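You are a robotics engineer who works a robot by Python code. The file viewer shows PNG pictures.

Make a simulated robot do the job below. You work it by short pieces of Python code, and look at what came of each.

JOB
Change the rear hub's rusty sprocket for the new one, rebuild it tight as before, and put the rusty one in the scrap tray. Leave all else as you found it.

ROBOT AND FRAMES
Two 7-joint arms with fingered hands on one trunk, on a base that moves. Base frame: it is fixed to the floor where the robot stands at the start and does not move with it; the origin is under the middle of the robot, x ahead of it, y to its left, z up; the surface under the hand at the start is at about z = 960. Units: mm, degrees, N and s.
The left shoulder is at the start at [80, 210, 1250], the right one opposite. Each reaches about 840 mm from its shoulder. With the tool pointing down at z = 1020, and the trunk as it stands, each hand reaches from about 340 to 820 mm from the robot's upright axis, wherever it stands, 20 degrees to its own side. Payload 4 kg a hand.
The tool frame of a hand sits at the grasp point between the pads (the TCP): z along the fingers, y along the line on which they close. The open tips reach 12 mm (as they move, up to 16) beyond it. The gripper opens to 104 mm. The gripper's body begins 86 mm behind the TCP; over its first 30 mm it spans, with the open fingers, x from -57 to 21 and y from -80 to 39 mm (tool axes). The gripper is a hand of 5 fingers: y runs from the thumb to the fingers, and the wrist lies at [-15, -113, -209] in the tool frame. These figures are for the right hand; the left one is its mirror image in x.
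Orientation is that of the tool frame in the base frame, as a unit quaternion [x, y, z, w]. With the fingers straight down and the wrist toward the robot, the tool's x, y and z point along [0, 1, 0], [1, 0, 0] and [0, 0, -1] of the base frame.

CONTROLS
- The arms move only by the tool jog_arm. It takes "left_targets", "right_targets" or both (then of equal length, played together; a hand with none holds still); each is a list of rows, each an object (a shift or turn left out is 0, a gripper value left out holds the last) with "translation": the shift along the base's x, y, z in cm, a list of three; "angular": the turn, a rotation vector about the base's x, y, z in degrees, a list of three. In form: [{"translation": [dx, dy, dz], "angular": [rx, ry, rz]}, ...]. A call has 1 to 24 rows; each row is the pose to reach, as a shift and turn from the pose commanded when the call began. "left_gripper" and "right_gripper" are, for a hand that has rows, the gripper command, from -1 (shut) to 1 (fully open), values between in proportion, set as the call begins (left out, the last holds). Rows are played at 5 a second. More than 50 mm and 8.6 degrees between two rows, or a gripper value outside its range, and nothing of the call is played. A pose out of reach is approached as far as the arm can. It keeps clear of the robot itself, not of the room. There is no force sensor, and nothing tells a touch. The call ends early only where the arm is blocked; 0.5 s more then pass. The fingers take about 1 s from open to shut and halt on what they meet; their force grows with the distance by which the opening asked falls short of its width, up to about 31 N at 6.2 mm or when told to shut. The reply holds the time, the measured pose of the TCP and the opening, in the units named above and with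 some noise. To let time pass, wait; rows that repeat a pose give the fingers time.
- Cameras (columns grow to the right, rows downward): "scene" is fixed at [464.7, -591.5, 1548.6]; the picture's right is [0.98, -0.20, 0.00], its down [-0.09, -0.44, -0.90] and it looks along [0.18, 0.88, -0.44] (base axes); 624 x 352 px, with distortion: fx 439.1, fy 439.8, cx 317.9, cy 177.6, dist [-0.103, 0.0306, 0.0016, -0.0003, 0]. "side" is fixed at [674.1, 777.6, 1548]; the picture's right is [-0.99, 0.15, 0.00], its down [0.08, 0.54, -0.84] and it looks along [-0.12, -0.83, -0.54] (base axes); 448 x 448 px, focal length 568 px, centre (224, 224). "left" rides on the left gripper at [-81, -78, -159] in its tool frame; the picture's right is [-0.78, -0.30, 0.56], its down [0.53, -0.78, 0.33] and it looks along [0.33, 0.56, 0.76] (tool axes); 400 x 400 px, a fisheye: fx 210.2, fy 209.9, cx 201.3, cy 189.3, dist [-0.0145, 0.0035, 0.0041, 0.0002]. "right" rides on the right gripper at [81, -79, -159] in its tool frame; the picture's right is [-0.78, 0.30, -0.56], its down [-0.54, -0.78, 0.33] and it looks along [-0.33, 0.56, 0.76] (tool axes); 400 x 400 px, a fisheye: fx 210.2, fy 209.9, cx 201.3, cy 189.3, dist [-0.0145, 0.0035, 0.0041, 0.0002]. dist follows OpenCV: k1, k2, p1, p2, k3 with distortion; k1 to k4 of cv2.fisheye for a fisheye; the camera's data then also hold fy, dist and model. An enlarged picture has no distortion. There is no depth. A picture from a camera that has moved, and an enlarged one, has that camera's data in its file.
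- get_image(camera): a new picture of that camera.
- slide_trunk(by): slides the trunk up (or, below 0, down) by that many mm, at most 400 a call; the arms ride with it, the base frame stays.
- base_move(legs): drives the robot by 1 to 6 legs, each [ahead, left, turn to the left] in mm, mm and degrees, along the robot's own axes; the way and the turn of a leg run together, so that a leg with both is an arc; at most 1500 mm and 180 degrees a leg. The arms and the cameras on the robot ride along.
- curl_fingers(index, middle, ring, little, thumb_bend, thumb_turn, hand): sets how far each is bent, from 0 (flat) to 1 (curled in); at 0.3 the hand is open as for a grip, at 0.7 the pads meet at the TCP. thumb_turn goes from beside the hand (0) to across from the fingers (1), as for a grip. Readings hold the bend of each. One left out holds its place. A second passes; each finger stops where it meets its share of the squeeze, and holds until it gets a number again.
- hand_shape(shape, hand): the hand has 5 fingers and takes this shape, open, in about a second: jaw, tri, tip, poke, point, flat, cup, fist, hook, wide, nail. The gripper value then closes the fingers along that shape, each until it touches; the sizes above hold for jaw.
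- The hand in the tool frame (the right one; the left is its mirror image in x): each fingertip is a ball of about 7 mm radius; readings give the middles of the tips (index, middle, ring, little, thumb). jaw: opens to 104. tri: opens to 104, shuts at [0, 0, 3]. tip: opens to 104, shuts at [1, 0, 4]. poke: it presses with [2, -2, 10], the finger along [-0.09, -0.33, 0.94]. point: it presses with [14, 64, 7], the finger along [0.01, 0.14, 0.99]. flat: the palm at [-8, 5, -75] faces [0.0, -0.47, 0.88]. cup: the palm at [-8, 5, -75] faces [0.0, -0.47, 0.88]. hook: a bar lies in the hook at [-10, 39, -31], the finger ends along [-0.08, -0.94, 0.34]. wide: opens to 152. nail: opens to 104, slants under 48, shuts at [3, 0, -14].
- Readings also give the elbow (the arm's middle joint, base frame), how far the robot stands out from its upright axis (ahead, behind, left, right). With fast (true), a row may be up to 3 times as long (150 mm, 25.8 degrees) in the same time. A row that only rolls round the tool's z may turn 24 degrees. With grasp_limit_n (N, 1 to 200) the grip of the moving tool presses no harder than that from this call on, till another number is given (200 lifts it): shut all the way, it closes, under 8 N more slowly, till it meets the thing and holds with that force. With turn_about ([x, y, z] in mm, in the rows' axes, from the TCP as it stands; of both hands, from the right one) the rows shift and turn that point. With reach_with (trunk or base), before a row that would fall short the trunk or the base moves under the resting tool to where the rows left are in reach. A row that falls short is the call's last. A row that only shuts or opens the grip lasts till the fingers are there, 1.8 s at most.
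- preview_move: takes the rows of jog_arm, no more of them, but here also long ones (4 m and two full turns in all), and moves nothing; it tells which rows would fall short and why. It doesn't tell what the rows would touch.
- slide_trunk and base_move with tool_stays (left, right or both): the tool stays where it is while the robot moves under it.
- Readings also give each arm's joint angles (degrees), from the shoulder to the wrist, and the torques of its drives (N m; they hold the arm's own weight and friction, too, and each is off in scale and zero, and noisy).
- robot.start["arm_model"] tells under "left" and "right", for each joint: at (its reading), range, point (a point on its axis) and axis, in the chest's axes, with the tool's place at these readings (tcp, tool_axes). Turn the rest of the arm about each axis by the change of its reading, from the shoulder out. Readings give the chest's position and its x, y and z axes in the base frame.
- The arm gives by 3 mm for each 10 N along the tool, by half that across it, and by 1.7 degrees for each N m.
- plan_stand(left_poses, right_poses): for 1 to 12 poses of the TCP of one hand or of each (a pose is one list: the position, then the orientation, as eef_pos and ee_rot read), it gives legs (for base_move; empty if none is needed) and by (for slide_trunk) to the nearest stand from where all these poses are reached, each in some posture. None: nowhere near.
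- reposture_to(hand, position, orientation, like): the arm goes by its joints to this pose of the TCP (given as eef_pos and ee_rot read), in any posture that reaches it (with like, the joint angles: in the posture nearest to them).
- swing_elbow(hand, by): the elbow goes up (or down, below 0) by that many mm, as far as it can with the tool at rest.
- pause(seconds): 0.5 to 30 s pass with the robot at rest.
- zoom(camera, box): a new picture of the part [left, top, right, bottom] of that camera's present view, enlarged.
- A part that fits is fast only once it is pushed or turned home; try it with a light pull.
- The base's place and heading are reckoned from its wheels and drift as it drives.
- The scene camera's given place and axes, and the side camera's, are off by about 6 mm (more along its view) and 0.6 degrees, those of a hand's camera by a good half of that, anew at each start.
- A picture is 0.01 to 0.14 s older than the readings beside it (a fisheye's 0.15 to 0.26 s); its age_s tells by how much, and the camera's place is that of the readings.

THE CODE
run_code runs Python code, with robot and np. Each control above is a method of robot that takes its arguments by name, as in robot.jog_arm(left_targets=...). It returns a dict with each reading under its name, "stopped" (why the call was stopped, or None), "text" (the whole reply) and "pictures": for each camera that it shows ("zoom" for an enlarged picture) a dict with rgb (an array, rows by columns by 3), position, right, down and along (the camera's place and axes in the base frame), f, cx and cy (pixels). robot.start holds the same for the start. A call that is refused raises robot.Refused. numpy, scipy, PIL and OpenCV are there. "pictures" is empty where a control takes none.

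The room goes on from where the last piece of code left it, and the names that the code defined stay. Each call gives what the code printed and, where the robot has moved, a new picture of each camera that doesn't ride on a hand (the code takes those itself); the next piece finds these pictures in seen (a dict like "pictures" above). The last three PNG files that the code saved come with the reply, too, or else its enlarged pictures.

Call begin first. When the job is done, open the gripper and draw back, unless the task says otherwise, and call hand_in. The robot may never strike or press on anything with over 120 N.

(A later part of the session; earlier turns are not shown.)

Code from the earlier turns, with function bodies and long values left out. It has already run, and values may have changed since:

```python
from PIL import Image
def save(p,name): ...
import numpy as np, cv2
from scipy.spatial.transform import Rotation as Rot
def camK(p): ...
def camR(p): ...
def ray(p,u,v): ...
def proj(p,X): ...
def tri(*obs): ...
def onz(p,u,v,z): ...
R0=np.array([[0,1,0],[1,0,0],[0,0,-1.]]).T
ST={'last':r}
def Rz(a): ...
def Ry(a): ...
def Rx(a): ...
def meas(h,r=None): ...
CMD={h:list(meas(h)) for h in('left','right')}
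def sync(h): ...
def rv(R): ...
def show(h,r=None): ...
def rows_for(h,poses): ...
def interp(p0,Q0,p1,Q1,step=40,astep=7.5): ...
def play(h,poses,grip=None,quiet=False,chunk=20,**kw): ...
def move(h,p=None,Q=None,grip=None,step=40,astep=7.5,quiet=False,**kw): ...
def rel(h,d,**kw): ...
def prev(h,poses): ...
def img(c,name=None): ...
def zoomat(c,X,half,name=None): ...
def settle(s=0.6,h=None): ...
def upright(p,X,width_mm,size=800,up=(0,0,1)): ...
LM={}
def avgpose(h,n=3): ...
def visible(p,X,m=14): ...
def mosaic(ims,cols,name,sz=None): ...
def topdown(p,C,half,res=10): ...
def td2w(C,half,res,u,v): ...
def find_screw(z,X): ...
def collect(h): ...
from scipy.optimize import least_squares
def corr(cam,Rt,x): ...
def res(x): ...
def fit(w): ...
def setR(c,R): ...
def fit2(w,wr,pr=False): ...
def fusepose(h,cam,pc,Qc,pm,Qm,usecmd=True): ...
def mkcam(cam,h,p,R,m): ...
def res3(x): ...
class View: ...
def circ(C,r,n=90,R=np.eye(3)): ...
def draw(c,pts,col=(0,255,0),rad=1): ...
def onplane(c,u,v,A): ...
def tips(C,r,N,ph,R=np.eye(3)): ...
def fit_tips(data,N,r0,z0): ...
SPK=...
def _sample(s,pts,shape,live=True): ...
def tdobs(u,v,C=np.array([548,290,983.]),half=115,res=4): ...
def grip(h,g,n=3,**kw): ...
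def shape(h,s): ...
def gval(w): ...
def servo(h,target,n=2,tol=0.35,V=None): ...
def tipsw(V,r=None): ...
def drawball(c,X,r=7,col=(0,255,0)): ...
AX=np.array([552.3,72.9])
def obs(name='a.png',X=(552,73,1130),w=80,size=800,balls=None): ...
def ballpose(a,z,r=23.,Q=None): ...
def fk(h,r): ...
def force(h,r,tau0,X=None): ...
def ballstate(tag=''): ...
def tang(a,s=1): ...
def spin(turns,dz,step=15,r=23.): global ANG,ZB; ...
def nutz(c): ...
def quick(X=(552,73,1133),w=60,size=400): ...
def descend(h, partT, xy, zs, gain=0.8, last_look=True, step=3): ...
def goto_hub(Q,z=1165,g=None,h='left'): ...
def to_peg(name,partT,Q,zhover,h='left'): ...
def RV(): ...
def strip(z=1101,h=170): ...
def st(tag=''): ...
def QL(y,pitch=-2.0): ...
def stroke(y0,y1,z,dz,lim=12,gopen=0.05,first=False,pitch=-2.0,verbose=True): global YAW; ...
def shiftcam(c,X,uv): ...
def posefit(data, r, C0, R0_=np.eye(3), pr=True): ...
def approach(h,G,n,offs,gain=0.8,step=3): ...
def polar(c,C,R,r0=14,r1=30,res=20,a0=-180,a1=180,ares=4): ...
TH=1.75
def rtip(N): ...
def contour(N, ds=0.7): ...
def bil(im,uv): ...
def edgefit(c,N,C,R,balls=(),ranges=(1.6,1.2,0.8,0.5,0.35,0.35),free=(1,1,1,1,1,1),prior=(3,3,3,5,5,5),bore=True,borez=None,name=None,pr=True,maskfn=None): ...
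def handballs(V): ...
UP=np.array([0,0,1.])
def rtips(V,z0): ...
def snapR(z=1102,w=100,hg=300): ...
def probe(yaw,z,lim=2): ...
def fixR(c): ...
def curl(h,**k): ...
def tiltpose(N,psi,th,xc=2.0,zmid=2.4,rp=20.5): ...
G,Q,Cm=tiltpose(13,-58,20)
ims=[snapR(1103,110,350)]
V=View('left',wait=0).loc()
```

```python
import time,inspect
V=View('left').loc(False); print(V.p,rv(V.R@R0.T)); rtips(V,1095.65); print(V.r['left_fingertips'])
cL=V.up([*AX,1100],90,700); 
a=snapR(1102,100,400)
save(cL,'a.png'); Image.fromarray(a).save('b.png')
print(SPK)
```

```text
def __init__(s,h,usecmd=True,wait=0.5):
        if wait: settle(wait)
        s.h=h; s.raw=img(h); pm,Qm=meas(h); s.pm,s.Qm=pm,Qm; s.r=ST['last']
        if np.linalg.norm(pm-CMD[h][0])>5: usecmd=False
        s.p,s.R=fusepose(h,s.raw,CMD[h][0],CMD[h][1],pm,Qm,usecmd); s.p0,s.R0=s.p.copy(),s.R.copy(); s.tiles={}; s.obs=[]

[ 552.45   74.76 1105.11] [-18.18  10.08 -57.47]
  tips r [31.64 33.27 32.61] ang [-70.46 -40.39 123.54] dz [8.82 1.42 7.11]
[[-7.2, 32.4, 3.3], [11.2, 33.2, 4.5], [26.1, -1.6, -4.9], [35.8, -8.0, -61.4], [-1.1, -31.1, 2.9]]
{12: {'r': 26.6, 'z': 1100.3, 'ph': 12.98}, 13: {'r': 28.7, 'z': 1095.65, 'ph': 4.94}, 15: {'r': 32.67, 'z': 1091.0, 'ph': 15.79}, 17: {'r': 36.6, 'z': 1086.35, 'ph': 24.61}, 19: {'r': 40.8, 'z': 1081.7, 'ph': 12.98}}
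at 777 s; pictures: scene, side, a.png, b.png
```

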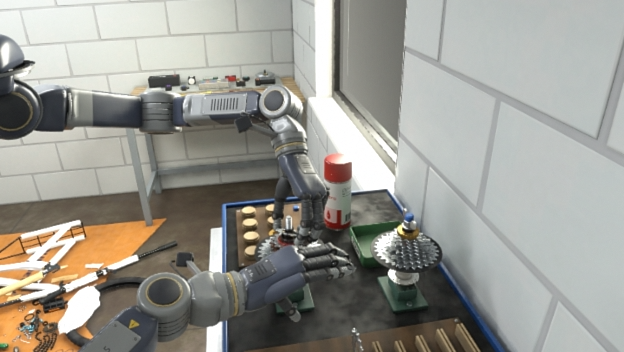

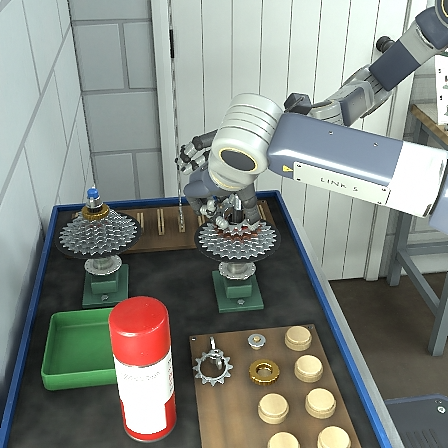

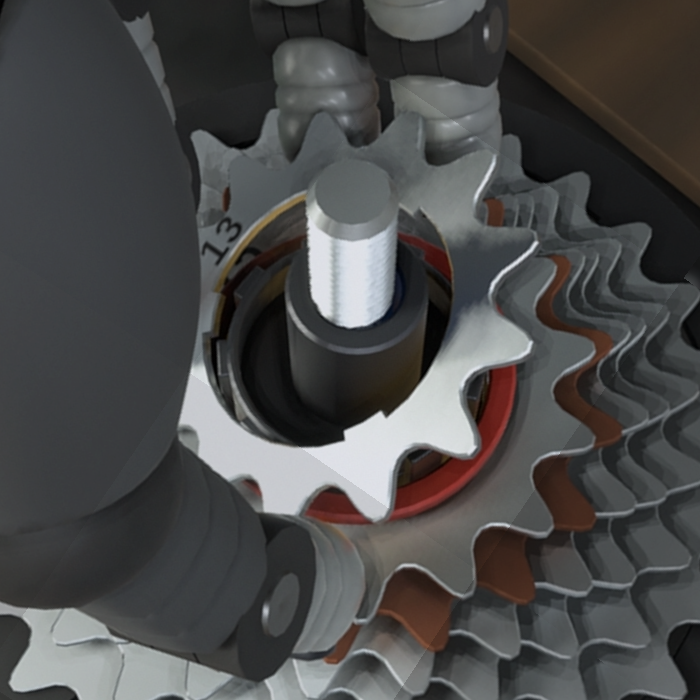

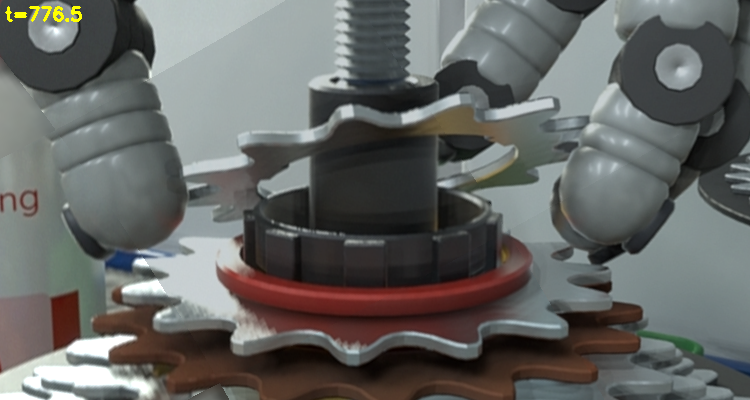

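```python
ims=[]
for k in range(3):
    rel('left',[0,0,4],step=2,quiet=True); ims.append(snapR(1108,100,330)); print(ST['last']['left_fingertips'])
Image.fromarray(np.vstack(ims)).save('b.png')
V=View('left',wait=0).loc(False); cL=V.up([*AX,1115],90,700); save(cL,'a.png'); print(V.p)
```

```text
[[-6.0, 30.0, 3.7], [11.4, 31.2, 3.4], [26.8, 0.0, -4.8], [35.8, -8.0, -61.4], [0.0, -31.2, 2.1]]
[[-6.4, 28.6, 4.7], [11.3, 30.9, 3.6], [26.8, 0.0, -4.8], [35.8, -8.0, -61.4], [-0.4, -31.1, 2.8]]
[[-6.4, 28.6, 4.7], [11.3, 30.9, 3.6], [26.8, 0.0, -4.8], [35.8, -8.0, -61.4], [-0.4, -31.1, 2.8]]
[ 552.91   74.41 1115.89]
at 779 s; pictures: scene, side, b.png, a.png
```

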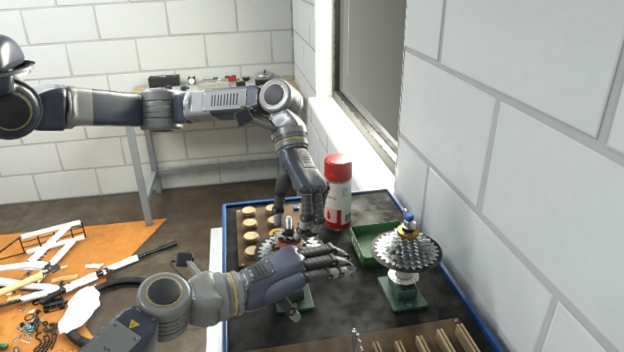

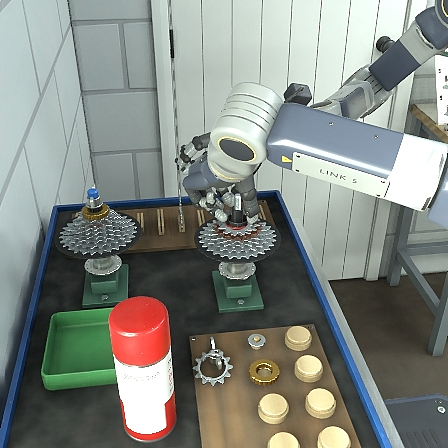

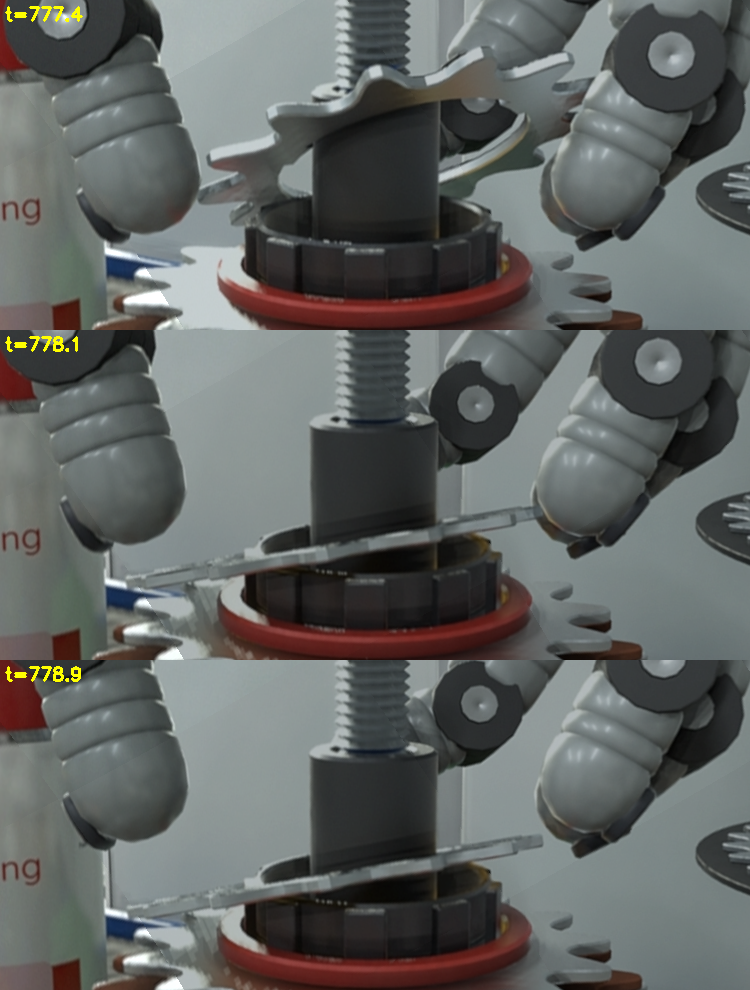

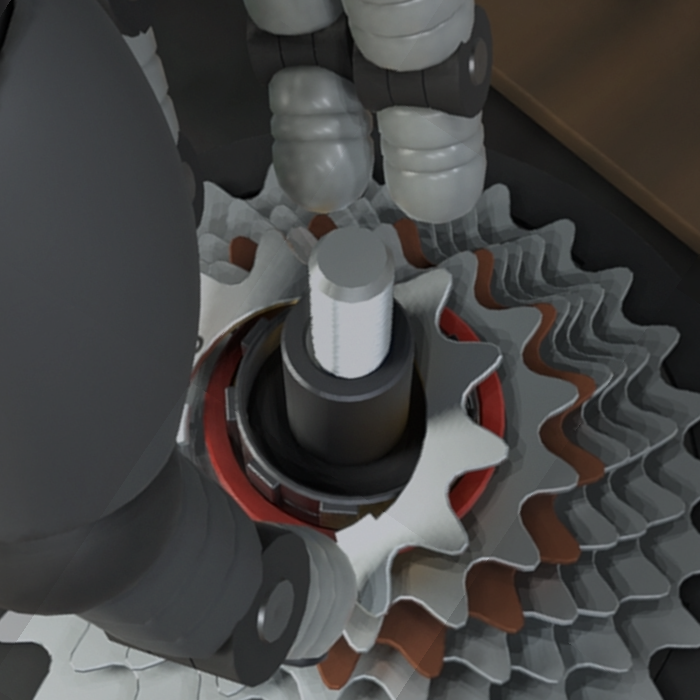

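```python
rel('left',[0,0,45],step=12,quiet=True)
move('left',[AX[0]+2,AX[1]+0.5,1165],QL(-58,0),quiet=True)
grip('left',1,n=1,grasp_limit_n=200); shape('left','tri'); print(grip('left',gval(86),n=4))
V=View('left').loc(False); print(V.p)
cL=V.up([*AX,1100],90,800); cR=RV().up([*AX,1100],100,900,hgt=400); fixR(cR)
save(cL,'a.png'); save(cR,'b.png')
```

```text
(86.2, array([[ -9. ,  50. ,   4.2],
       [  9.2,  49.5,   3.8],
       [ 24.9,  -7.4, -54.8],
       [ 35.8,  -8. , -61.4],
       [  0. , -50.2,   3. ]]))
[ 551.91   72.23 1164.84]
fixR du mm -0.28
at 786 s; pictures: scene, side, a.png, b.png
```

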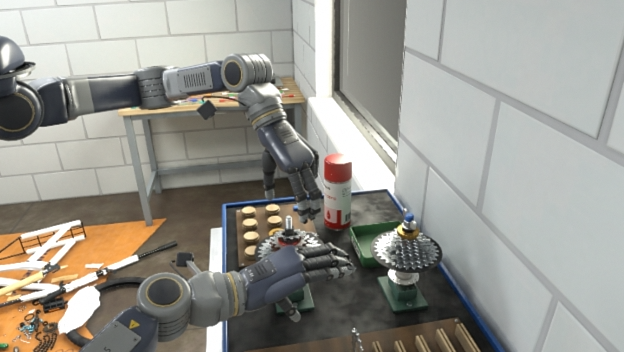

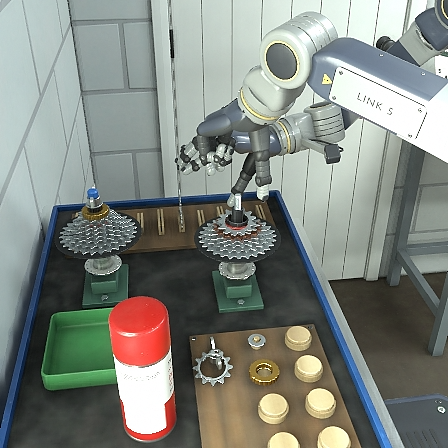

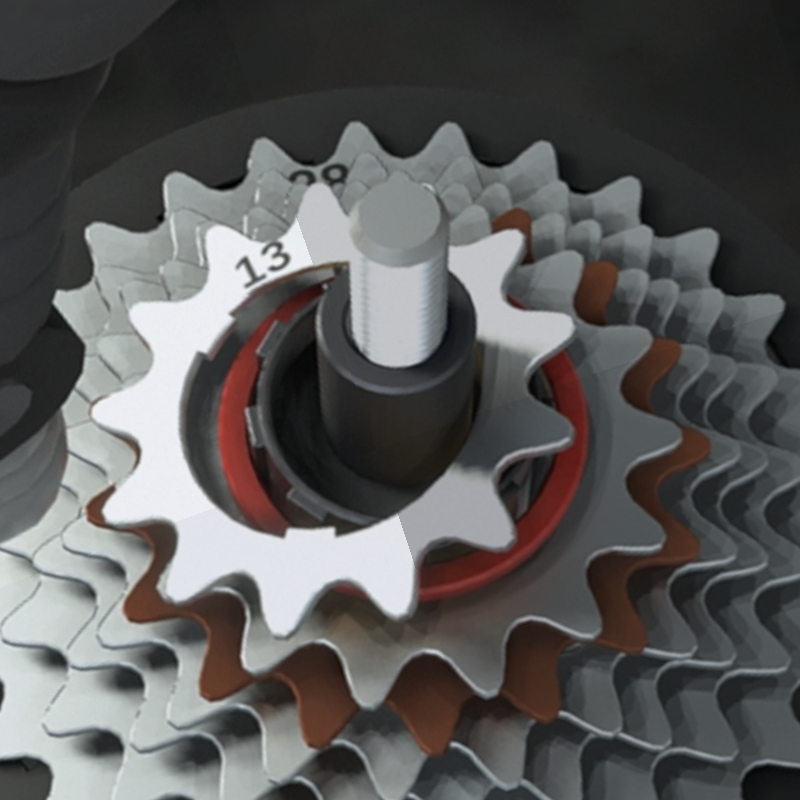

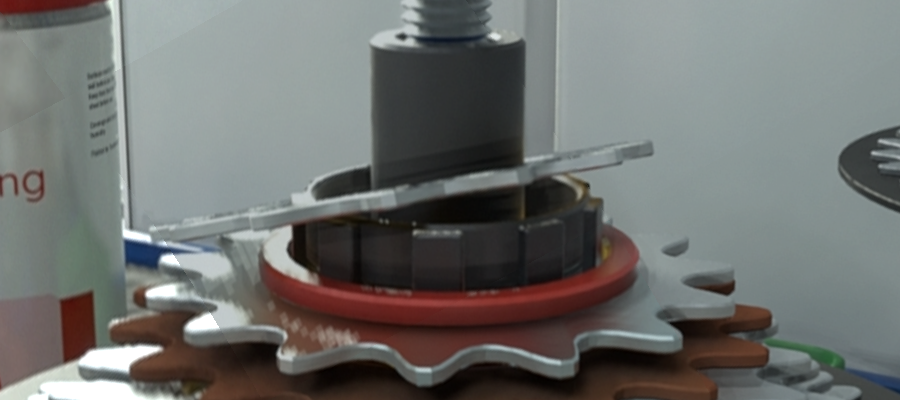

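```python
pts=[(6.9,215,228),(34.6,133,310),(62.3,92,408),(90,107,517),(117.7,168,595),(145.4,277,632),(173.1,402,610),(200.8,507,542),(228.5,572,435),(256.2,572,322),(283.8,518,232),(-20.8,315,185)]
C,R=posefit([(cL,pts)],rtip(13),[AX[0]+3,AX[1]+7,1103],Rz(20))
C,R=edgefit(cL,13,C,R,name='a.png')
d=dict(cR); d['rgb']=cR['rgb'].copy(); P2,N2,K=contour(13); draw(d,C+np.c_[P2,0*K]@R.T); save(d,'b.png')
print('normal',R[:,2],'offset',C[:2]-AX)
print(LM)
```

```text
centre [ 555.95   80.46 1097.69] rot [-14.85   3.38  -8.71] rms px 1.83
fit N 13 C [ 555.11   80.65 1099.61] rot [-13.89   6.52  11.29] n 442 inl 380 med 0.045
normal [0.09 0.25 0.96] offset [2.81 7.75]
{'r1': array([457.33, -62.64, 968.77]), 'r2': array([ 455.6 , -188.75,  968.75]), 'r3': array([828.55, -67.79, 968.76]), 'r4': array([ 826.79, -193.93,  968.75]), 'p1': array([631.85, 179.  , 969.26]), 'p2': array([460.69, 181.42, 969.22]), 'p3': array([464.07, 407.56, 969.27]), 'p4': array([635.16, 405.21, 969.3 ])}
at 786 s; pictures: a.png, b.png
```

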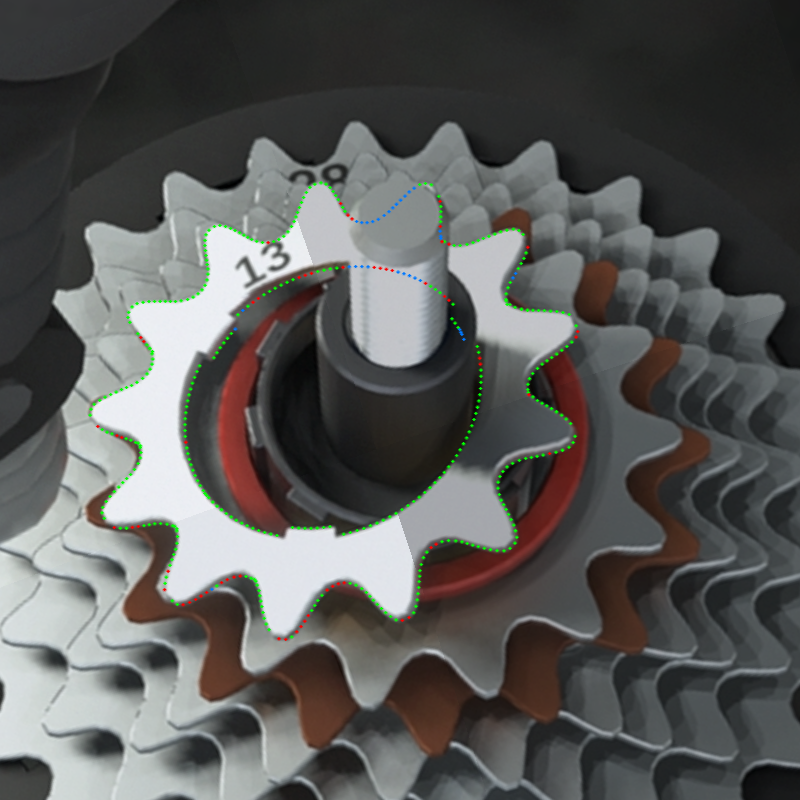

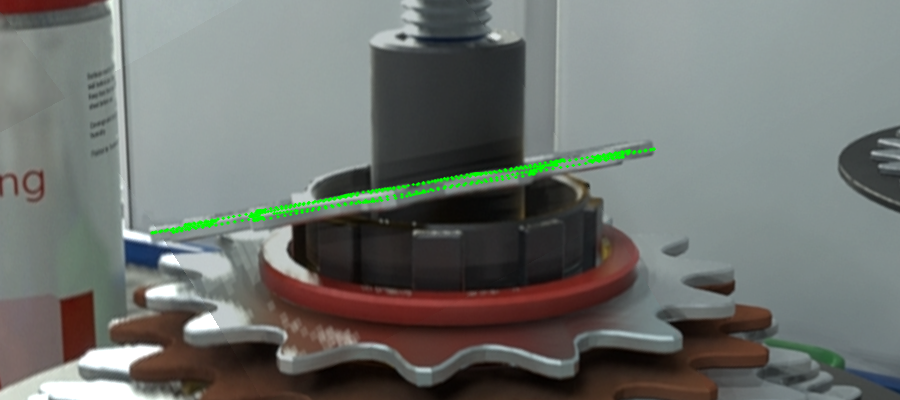

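```python
C13=C+np.array([0,0,0.45]); R13=R.copy()
def stackd(X,present=(15,17,19,21,24)):
    r=np.hypot(*(X[:2]-AX)); ds=[]
    for k,N in enumerate((13,15,17,19,21,24)):
        if N in present:
            ds.append(np.hypot(max(0,r-(rtip(N)-1.8)),max(0,X[2]-(1096.5-4.65*k))))
    return min(ds)
def mindelta(Cm,n,Rd,az,rb,present):
    e=np.array([np.cos(np.radians(az)),np.sin(np.radians(az)),0]); e-=n*(e@n)/n[2]*0; e[2]=-(e[:2]@n[:2])/n[2]; e/=np.linalg.norm(e)
    for d in np.arange(-6,5,0.1):
        de=max(0,abs(d)-0.875); X=Cm+e*(Rd+np.sqrt(rb**2-min(de,3)**2))+n*d
        if stackd(X,present)>rb: return round(d,1)
n=R13[:,2]; Cm=C13-0.875*n
for yaw in range(-120,90,10):
    print(yaw,[mindelta(Cm,n,27.1,a,rb,(15,17,19,21,24)) for a,rb in((yaw-14.6,7),(yaw+14.6,7),(yaw+180,8))])
```

```text
-120 [np.float64(-6.0), np.float64(-6.0), np.float64(1.1)]
-110 [np.float64(-6.0), np.float64(-6.0), np.float64(1.2)]
-100 [np.float64(-6.0), np.float64(-6.0), np.float64(1.2)]
-90 [np.float64(-6.0), np.float64(-6.0), np.float64(1.1)]
-80 [np.float64(-6.0), np.float64(-6.0), np.float64(1.0)]
-70 [np.float64(-6.0), np.float64(-5.8), np.float64(0.8)]
-60 [np.float64(-6.0), np.float64(-4.5), np.float64(0.4)]
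-50 [np.float64(-6.0), np.float64(-3.1), np.float64(-0.3)]
-40 [np.float64(-5.7), np.float64(-2.0), np.float64(-0.6)]
-30 [np.float64(-4.3), np.float64(-1.3), np.float64(-0.4)]
-20 [np.float64(-3.0), np.float64(-0.9), np.float64(-0.9)]
-10 [np.float64(-1.9), np.float64(-1.3), np.float64(-1.7)]
0 [np.float64(-1.2), np.float64(-0.8), np.float64(-2.8)]
10 [np.float64(-0.9), np.float64(-0.1), np.float64(-4.1)]
20 [np.float64(-1.3), np.float64(0.3), np.float64(-5.4)]
30 [np.float64(-0.7), np.float64(0.6), np.float64(-6.0)]
40 [np.float64(-0.1), np.float64(0.7), np.float64(-6.0)]
50 [np.float64(0.3), np.float64(0.7), np.float64(-6.0)]
60 [np.float64(0.6), np.float64(0.8), np.float64(-6.0)]
70 [np.float64(0.7), np.float64(0.7), np.float64(-6.0)]
80 [np.float64(0.7), np.float64(0.6), np.float64(-6.0)]
at 786 s; pictures: none, as the robot has not moved
```

```python
def inplane(n,yaw,pitch=-1.0):
    n=np.array(n,float)/np.linalg.norm(n); y=np.array([np.cos(np.radians(yaw)),np.sin(np.radians(yaw)),0.]); y[2]=-(y[:2]@n[:2])/n[2]; y/=np.linalg.norm(y)
    z=-n; x=np.cross(y,z); Q=np.c_[x,y,z]
    return Q@R0.T@Ry(pitch)@R0
Q=inplane(n,-12); G=Cm-Q@np.array([0.1,1.05,1.5]); print(G,rv(Q@R0.T))
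print(grip('left',gval(64),n=3))
move('left',G+n*55+[2,0.5,0],Q,quiet=True); move('left',G+n*16+[2,0.5,0],Q,step=12,quiet=True)
V=approach('left',G,n,[8,3,0])
T=tipsw(V)[[0,1,4]]-Cm; print('delta',T@n,'r',np.linalg.norm(T-np.outer(T@n,n),axis=1))
cL=V.up([*AX,1100],100,800); cR=RV().up([*AX,1100],110,900,hgt=450); save(cR,'b.png')
C2,R2=edgefit(cL,13,C13,R13,balls=handballs(V),name='a.png')
```

```text
[ 554.09   80.93 1100.71] [-15.02   2.61 -11.53]
(63.9, array([[ -9. ,  39.2,   3.5],
       [  8.8,  39.5,   4.4],
       [ 24.9,  -7.4, -54.8],
       [ 37.5,  -7.7, -62. ],
       [  0.1, -40.1,   2.1]]))
 at [ 555.32   84.59 1116.02] n 5 lat [ 0.16  0.27 -0.08] ax -7.79
 at [ 555.65   82.23 1108.05] n 5 lat [-0.89  0.58 -0.07] ax -4.54
 at [ 553.84   81.48 1104.16] n 5 lat [ 0.56  0.31 -0.13] ax -3.44
 end [ 554.51   82.21 1100.44] off [ 0.42  1.28 -0.27] cmd-true [1.46 0.2  0.26]
delta [-1.07 -2.01 -1.36] r [39.11 39.94 41.  ]
fit N 13 C [ 554.93   80.86 1099.7 ] rot [-14.04   6.39  11.36] n 410 inl 359 med 0.036
at 795 s; pictures: scene, side, b.png, a.png
```

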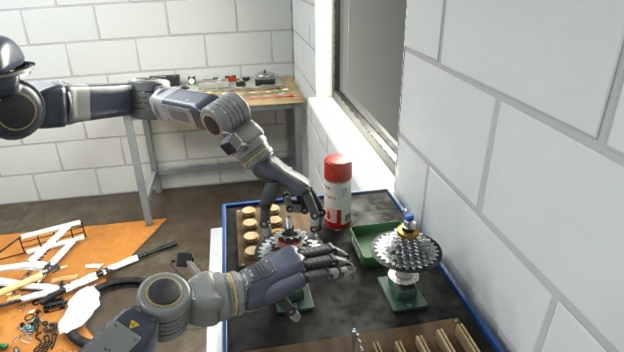

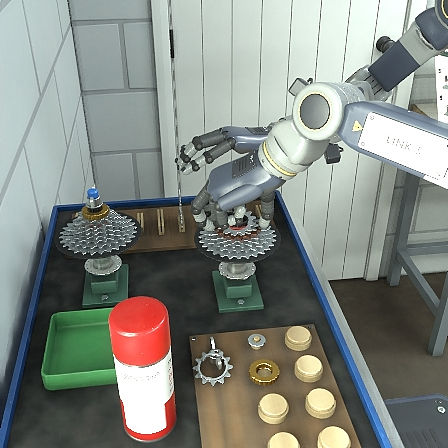

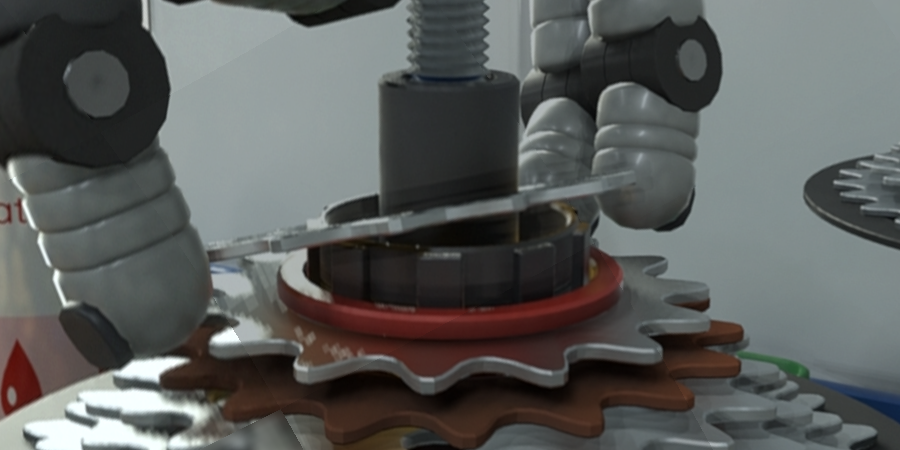

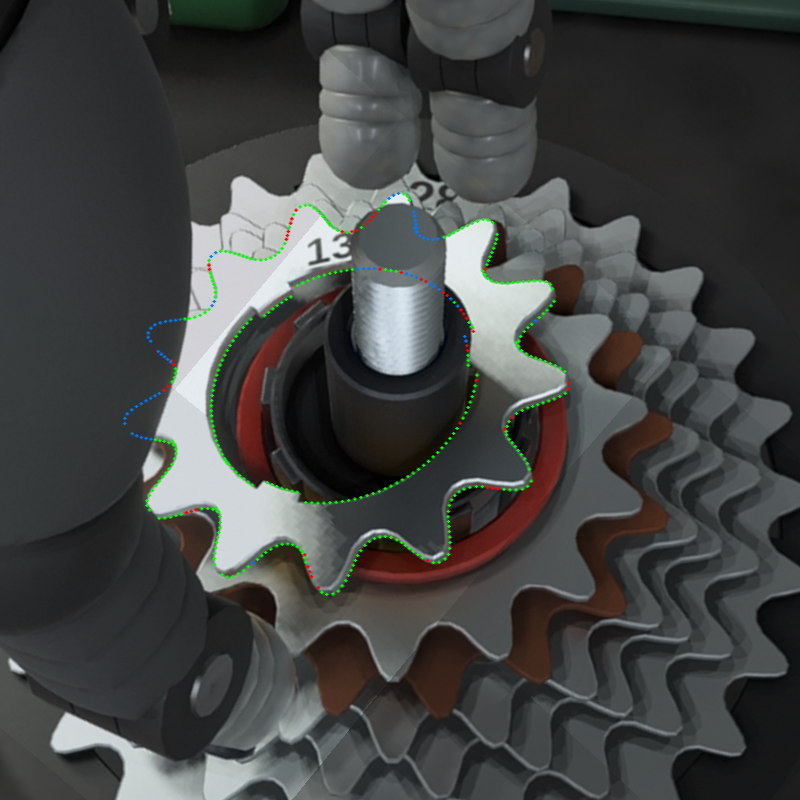

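```python
rel('left',[-0.2,-1.2,0.1],quiet=True)
w,T=grip('left',gval(42),n=3,grasp_limit_n=2); print(ST['last']['t'],w,T[[0,1,4]].ravel())
ims=[snapR(1104,110,260)]
for k in range(4):
    w2,T=grip('left',gval(42),n=1); print(ST['last']['t'],w2,T[[0,1,4]].ravel())
    if w-w2<0.5 and w2<57: break
    w=w2
ims.append(snapR(1104,110,260))
rel('left',[-1.0,-3.5,12],step=4,quiet=True); r=ST['last']; print(r['t'],r['left_width'],r['left_fingertips'])
ims.append(snapR(1112,110,300))
Image.fromarray(np.vstack(ims)).save('b.png')
V=View('left',wait=0).loc(False); cL=V.up(V.p,100,800)
Rin=Q.T@R13; Cin=np.array([0.1,1.05,1.5-0.875])
C3,R3=edgefit(cL,13,V.p+V.R@Cin,V.R@Rin,balls=handballs(V),name='a.png'); print('in hand',V.R.T@(C3-V.p),'n',V.R.T@R3[:,2])
```

```text
797.2 50.4 [ -9.9  30.    3.2   9.5  33.8   5.1  -0.5 -34.    3.3]
797.4 50.3 [ -9.9  30.    3.2   9.5  33.8   5.1  -0.5 -34.    3.3]
798.5 41.4 [[-9.3, 28.8, 3.8], [9.1, 29.2, 3.8], [24.7, -7.0, -58.2], [36.0, -8.2, -63.9], [-0.3, -28.7, 2.6]]
fit N 13 C [ 552.13   77.2  1114.96] rot [-15.6    4.82  12.48] n 172 inl 105 med 0.104
in hand [-1.29 -0.59 -2.94] n [ 0.02 -0.02 -1.  ]
at 799 s; pictures: scene, side, b.png, a.png
```

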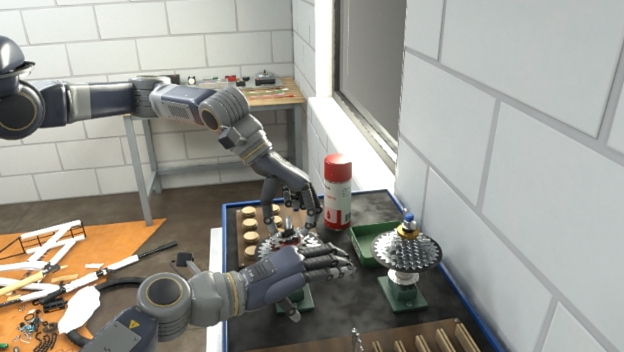

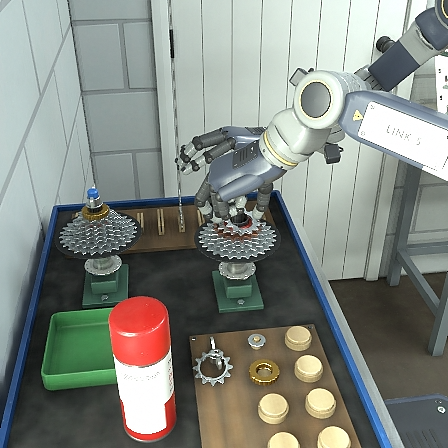

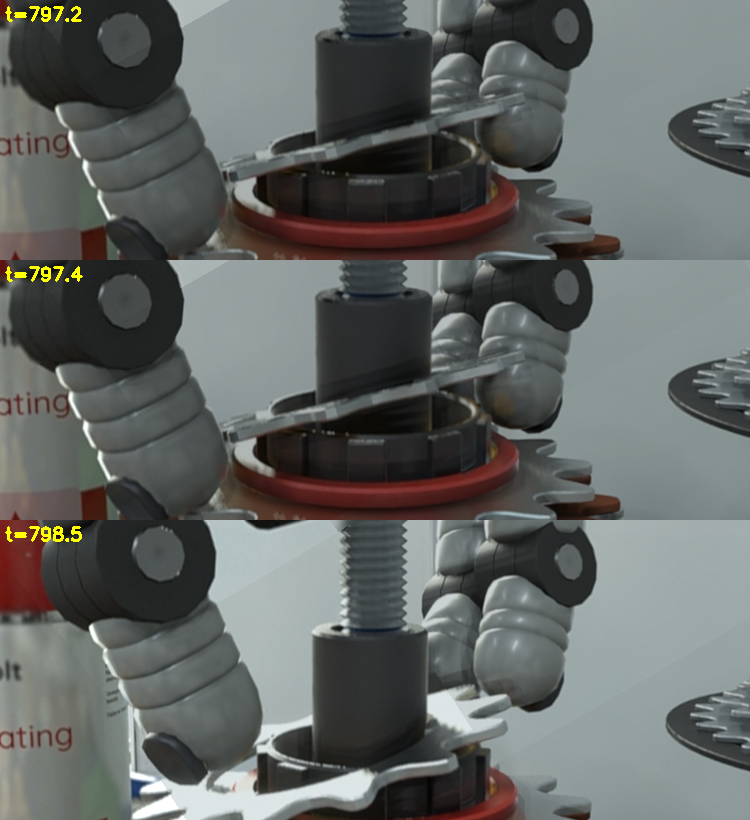

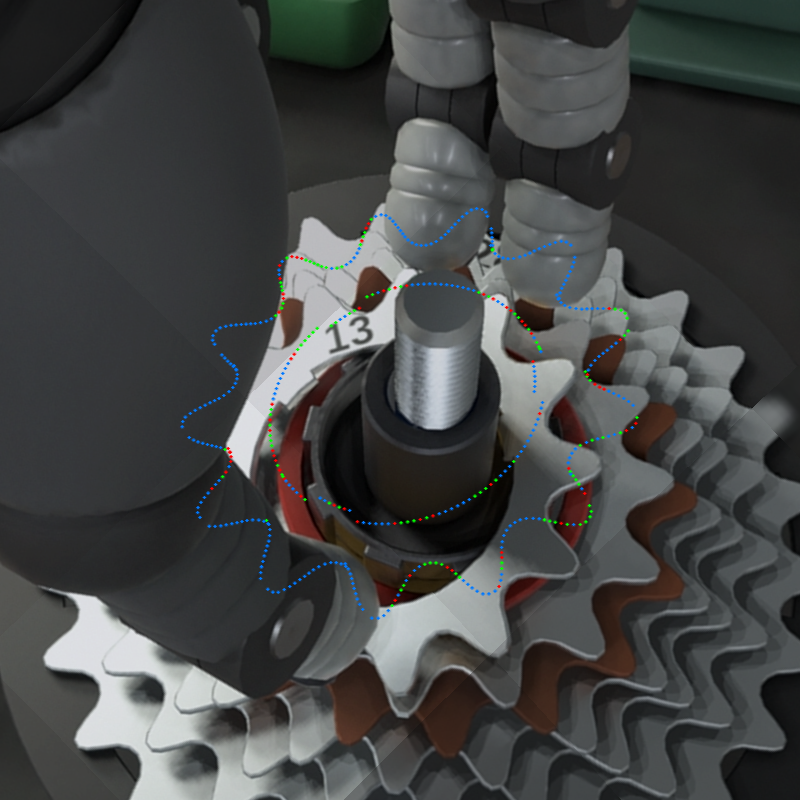

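```python
rel('left',[0,0,50],step=15,quiet=True)
move('left',[AX[0]+2,AX[1]+0.5,1160],QL(-58,0),quiet=True)
grip('left',1,n=1,grasp_limit_n=200); shape('left','nail')
ims=[]
for w in (80,70,64,58,53,48):
    ww,T=grip('left',gval(w),n=4); print(w,ww,T.tolist())
    c=RV().up([*AX,1178],130,650,hgt=400); cv2.putText(c['rgb'],str(w),(5,20),0,0.7,(255,255,0),2); ims.append(c['rgb'])
Image.fromarray(np.vstack([np.hstack(ims[0:2]),np.hstack(ims[2:4]),np.hstack(ims[4:6])])).save('a.png')
```

```text
80 79.6 [[0.6, 47.0, 3.7], [8.2, -4.1, -47.6], [25.0, -7.6, -55.3], [36.0, -7.4, -62.1], [-0.5, -48.1, 2.8]]
70 70.8 [[0.5, 42.1, 3.0], [8.2, -4.1, -47.6], [25.0, -7.6, -55.3], [36.0, -7.4, -62.1], [-0.2, -42.4, 2.6]]
64 63.8 [[-0.2, 37.3, -1.5], [9.2, -3.9, -47.7], [25.0, -7.6, -55.3], [36.0, -7.4, -62.1], [1.4, -38.7, -2.1]]
58 57.2 [[0.5, 36.2, -5.3], [9.4, -3.3, -47.9], [25.0, -7.6, -55.3], [36.0, -7.4, -62.1], [0.6, -37.0, -7.2]]
53 52.9 [[-0.8, 33.7, -10.7], [9.7, -4.2, -48.1], [25.0, -7.6, -55.3], [36.0, -7.4, -62.1], [-0.3, -34.0, -10.5]]
48 47.6 [[-0.9, 30.8, -13.6], [9.0, -3.9, -48.0], [25.0, -7.6, -55.3], [36.9, -8.7, -63.0], [-1.2, -31.0, -14.2]]
at 814 s; pictures: scene, side, a.png
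```

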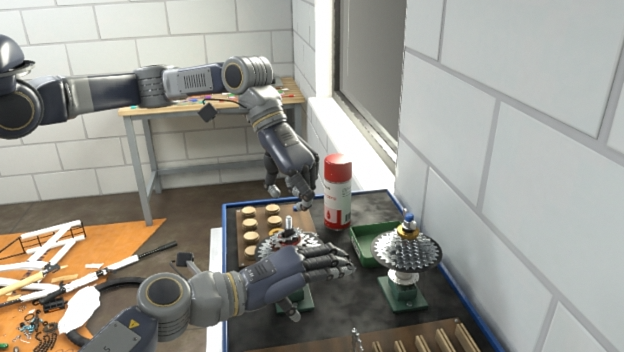

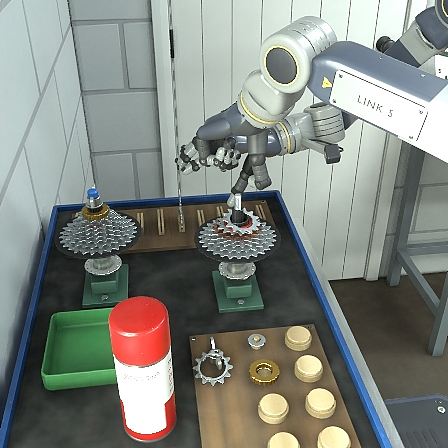

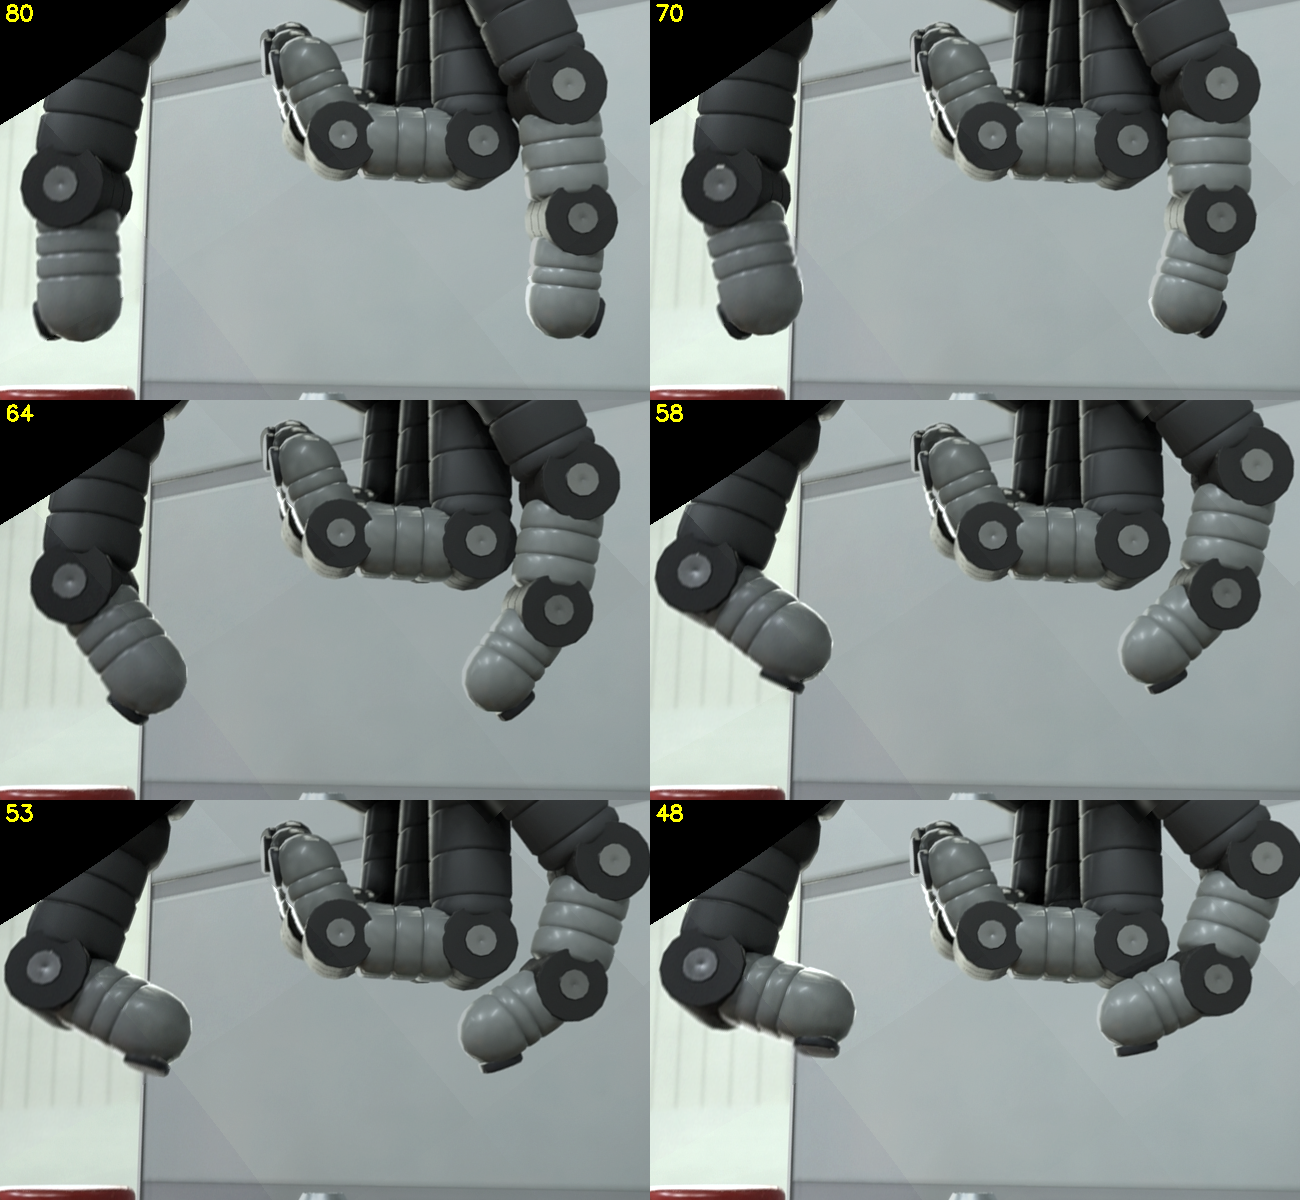

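```python
grip('left',1,n=3); shape('left','tri'); print(grip('left',gval(86),n=3)[0])
V=View('left').loc(False); print(V.p)
cL=V.up([*AX,1100],90,800); cR=RV().up([*AX,1100],100,900,hgt=450); fixR(cR)
save(cL,'a.png'); save(cR,'b.png')
```

```text
86.7
[ 552.59   73.15 1160.26]
fixR du mm -0.83
at 819 s; pictures: scene, side, a.png, b.png
```

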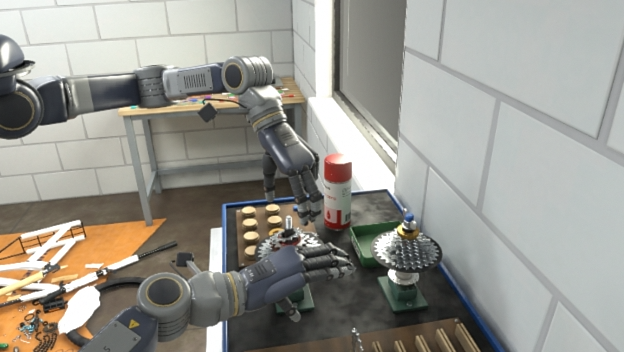

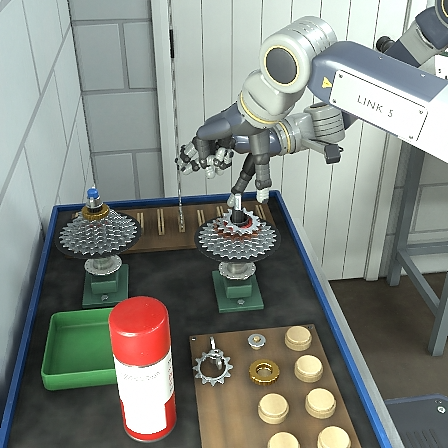

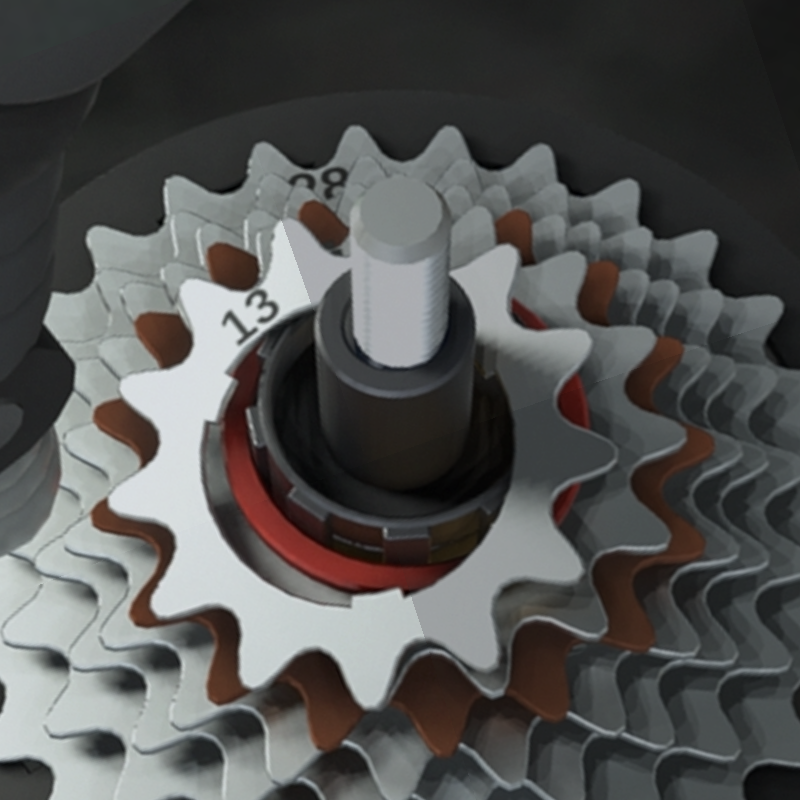

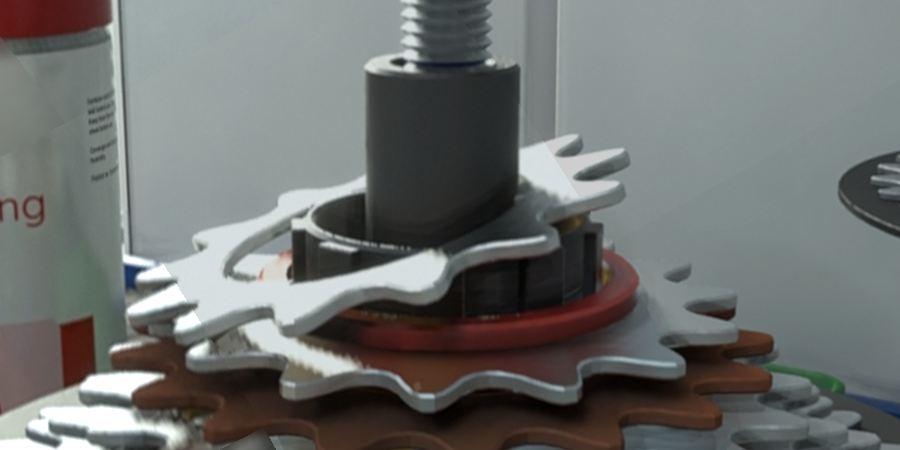

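```python
def edgefit2(cams,N,C,R,balls=(),ranges=(1.6,1.2,0.8,0.5,0.35,0.35),prior=(3,3,3,5,5,5),name=None,pr=True,occ=True):
    P2,N2,K=contour(N); ims=[cv2.GaussianBlur(c['rgb'].astype(np.float32),(0,0),1.2) for c in cams]
    C_0=np.array(C,float); R_0=R.copy(); x=np.zeros(6)
    def pose(x): return C_0+x[:3],Rot.from_rotvec(np.radians(x[3:])).as_matrix()@R_0
    for rg in ranges:
        C,R=pose(x); D=[]
        for c,im in zip(cams,ims):
            H,W=im.shape[:2]; o=(c['position']-C)@R; face=((o[:2]-P2)*N2).sum(1)/np.linalg.norm(o)
            zz=np.where(face>0,-TH,0) if o[2]>0 else np.where(face>0,0,-TH)
            L=np.c_[P2,zz]; T3=np.c_[-N2[:,1],N2[:,0],0*face]
            X=C+L@R.T; uv=proj(c,X); t2=proj(c,X+0.1*T3@R.T)-uv; n2=np.c_[t2[:,1],-t2[:,0]]; n2/=np.linalg.norm(n2,axis=1)[:,None]
            ok=(uv>8).all(1)&(uv<[W-8,H-8]).all(1); v=X-c['position']; dX=np.linalg.norm(v,axis=1); v/=dX[:,None]
            for B,rb in balls:
                a=B-c['position']; ok&=~((np.linalg.norm(np.cross(v,a),axis=1)<rb)&(dX>np.linalg.norm(a)-rb))
            if occ:
                for s in np.arange(1,70,1.5):
                    Y=X-v*s; rr=np.hypot(*(Y[:,:2]-AX).T); ok&=~(((rr<9)&(Y[:,2]<1118.3))|((rr<5.4)&(Y[:,2]<1140.6))|((rr<16.5)&(Y[:,2]<1100.5)))
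            ppm=c['f']/np.linalg.norm(o); s_=np.arange(-rg*ppm,rg*ppm+.01,0.5)
            pr_=bil(im,uv[:,None]+s_[None,:,None]*n2[:,None]); g=np.linalg.norm(np.gradient(pr_,axis=1),axis=2)/np.sqrt(pr_.mean(2)+20)
            j=np.argmax(g*np.exp(-(s_/(rg*ppm))**2*0.7),1); gm=g[np.arange(len(j)),j]; ok&=(j>0)&(j<len(s_)-1)&(gm>0.12)
            D.append((c,L,ok,uv+s_[j][:,None]*n2,n2,ppm,np.minimum(gm,0.5)/0.5))
        def f(y):
            C,R=pose(y); return np.concatenate([((proj(c,C+L[ok]@R.T)-tgt[ok])*n2[ok]).sum(1)/ppm*w[ok] for c,L,ok,tgt,n2,ppm,w in D if ok.any()]+[0.3*y/np.array(prior)])
        x=least_squares(f,x,loss='cauchy',f_scale=max(0.08,rg/5)).x
    C,R=pose(x); out=[]; info=[]
    for c,L,ok,tgt,n2,ppm,w in D:
        X=C+L@R.T; rs=np.abs(((proj(c,X)-tgt)*n2).sum(1)/ppm); info.append((int(ok.sum()),int((rs[ok]<0.15).sum())))
        d=dict(c); d['rgb']=c['rgb'].copy()
        for m,col in((ok&(rs<0.15),(0,255,0)),(ok&(rs>=0.15),(255,0,0)),(~ok,(0,120,255))):
            if m.any(): draw(d,X[m][::2],col)
        out.append(d['rgb'])
    n=R[:,2]
    if pr: print('fit2 N',N,'C',C,'off',C[:2]-AX,'tilt %.1f low az %.0f yaw %.1f'%(np.degrees(np.arccos(abs(n[2]))),np.degrees(np.arctan2(n[1],n[0])),rv(R)[2]),info)
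    if name:
        W=max(o.shape[1] for o in out); Image.fromarray(np.vstack([np.pad(o,((0,0),(0,W-o.shape[1]),(0,0))) for o in out])).save(name)
    return C,R
pts=[(-20.8,285,222),(6.9,187,282),(34.6,122,382),(62.3,108,500),(90,153,612),(117.7,250,682),(145.4,372,703),(173.1,492,665),(200.8,580,575),(228.5,612,455),(256.2,587,332),(283.8,512,245)]
C,R=posefit([(cL,pts)],rtip(13),[AX[0]-6,AX[1]+5,1100],Rz(20))
C,R=edgefit(cL,13,C,R)
C13,R13=edgefit2([cL,cR],13,C,R,name='a.png')
n=R13[:,2]; Cm=C13-0.875*n
for yaw in range(-120,90,10):
    print(yaw,[float(mindelta(Cm,n,26.5,a,rb,(15,17,19,21,24))) for a,rb in((yaw-14.6,7),(yaw+14.6,7),(yaw+180,8))])
```

```text
centre [ 548.75   78.78 1097.75] rot [-12.01  -9.57   3.76] rms px 1.84
fit N 13 C [ 547.58   79.11 1100.11] rot [-13.8   -6.17  23.41] n 430 inl 391 med 0.041
fit2 N 13 C [ 547.46   79.12 1100.49] off [-4.84  6.22] tilt 15.4 low az 128 yaw 23.5 [(418, 362), (342, 283)]
-120 [-2.4, -6.0, 0.1]
-110 [-3.6, -6.0, -0.2]
-100 [-5.1, -6.0, 0.6]
-90 [-6.0, -6.0, 1.1]
-80 [-6.0, -6.0, 1.5]
-70 [-6.0, -6.0, 1.8]
-60 [-6.0, -6.0, 1.9]
-50 [-6.0, -6.0, 1.9]
-40 [-6.0, -6.0, 1.8]
-30 [-6.0, -6.0, 1.6]
-20 [-6.0, -6.0, 1.3]
-10 [-6.0, -5.9, 0.9]
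0 [-6.0, -4.4, 0.2]
10 [-6.0, -3.0, -0.0]
20 [-5.7, -1.8, -0.0]
30 [-4.3, -0.9, -0.4]
40 [-2.9, -0.4, -1.2]
50 [-1.7, -0.2, -2.2]
60 [-0.9, -0.5, -3.5]
70 [-0.3, 0.2, -4.9]
80 [-0.3, 0.7, -6.0]
at 819 s; pictures: a.png
```

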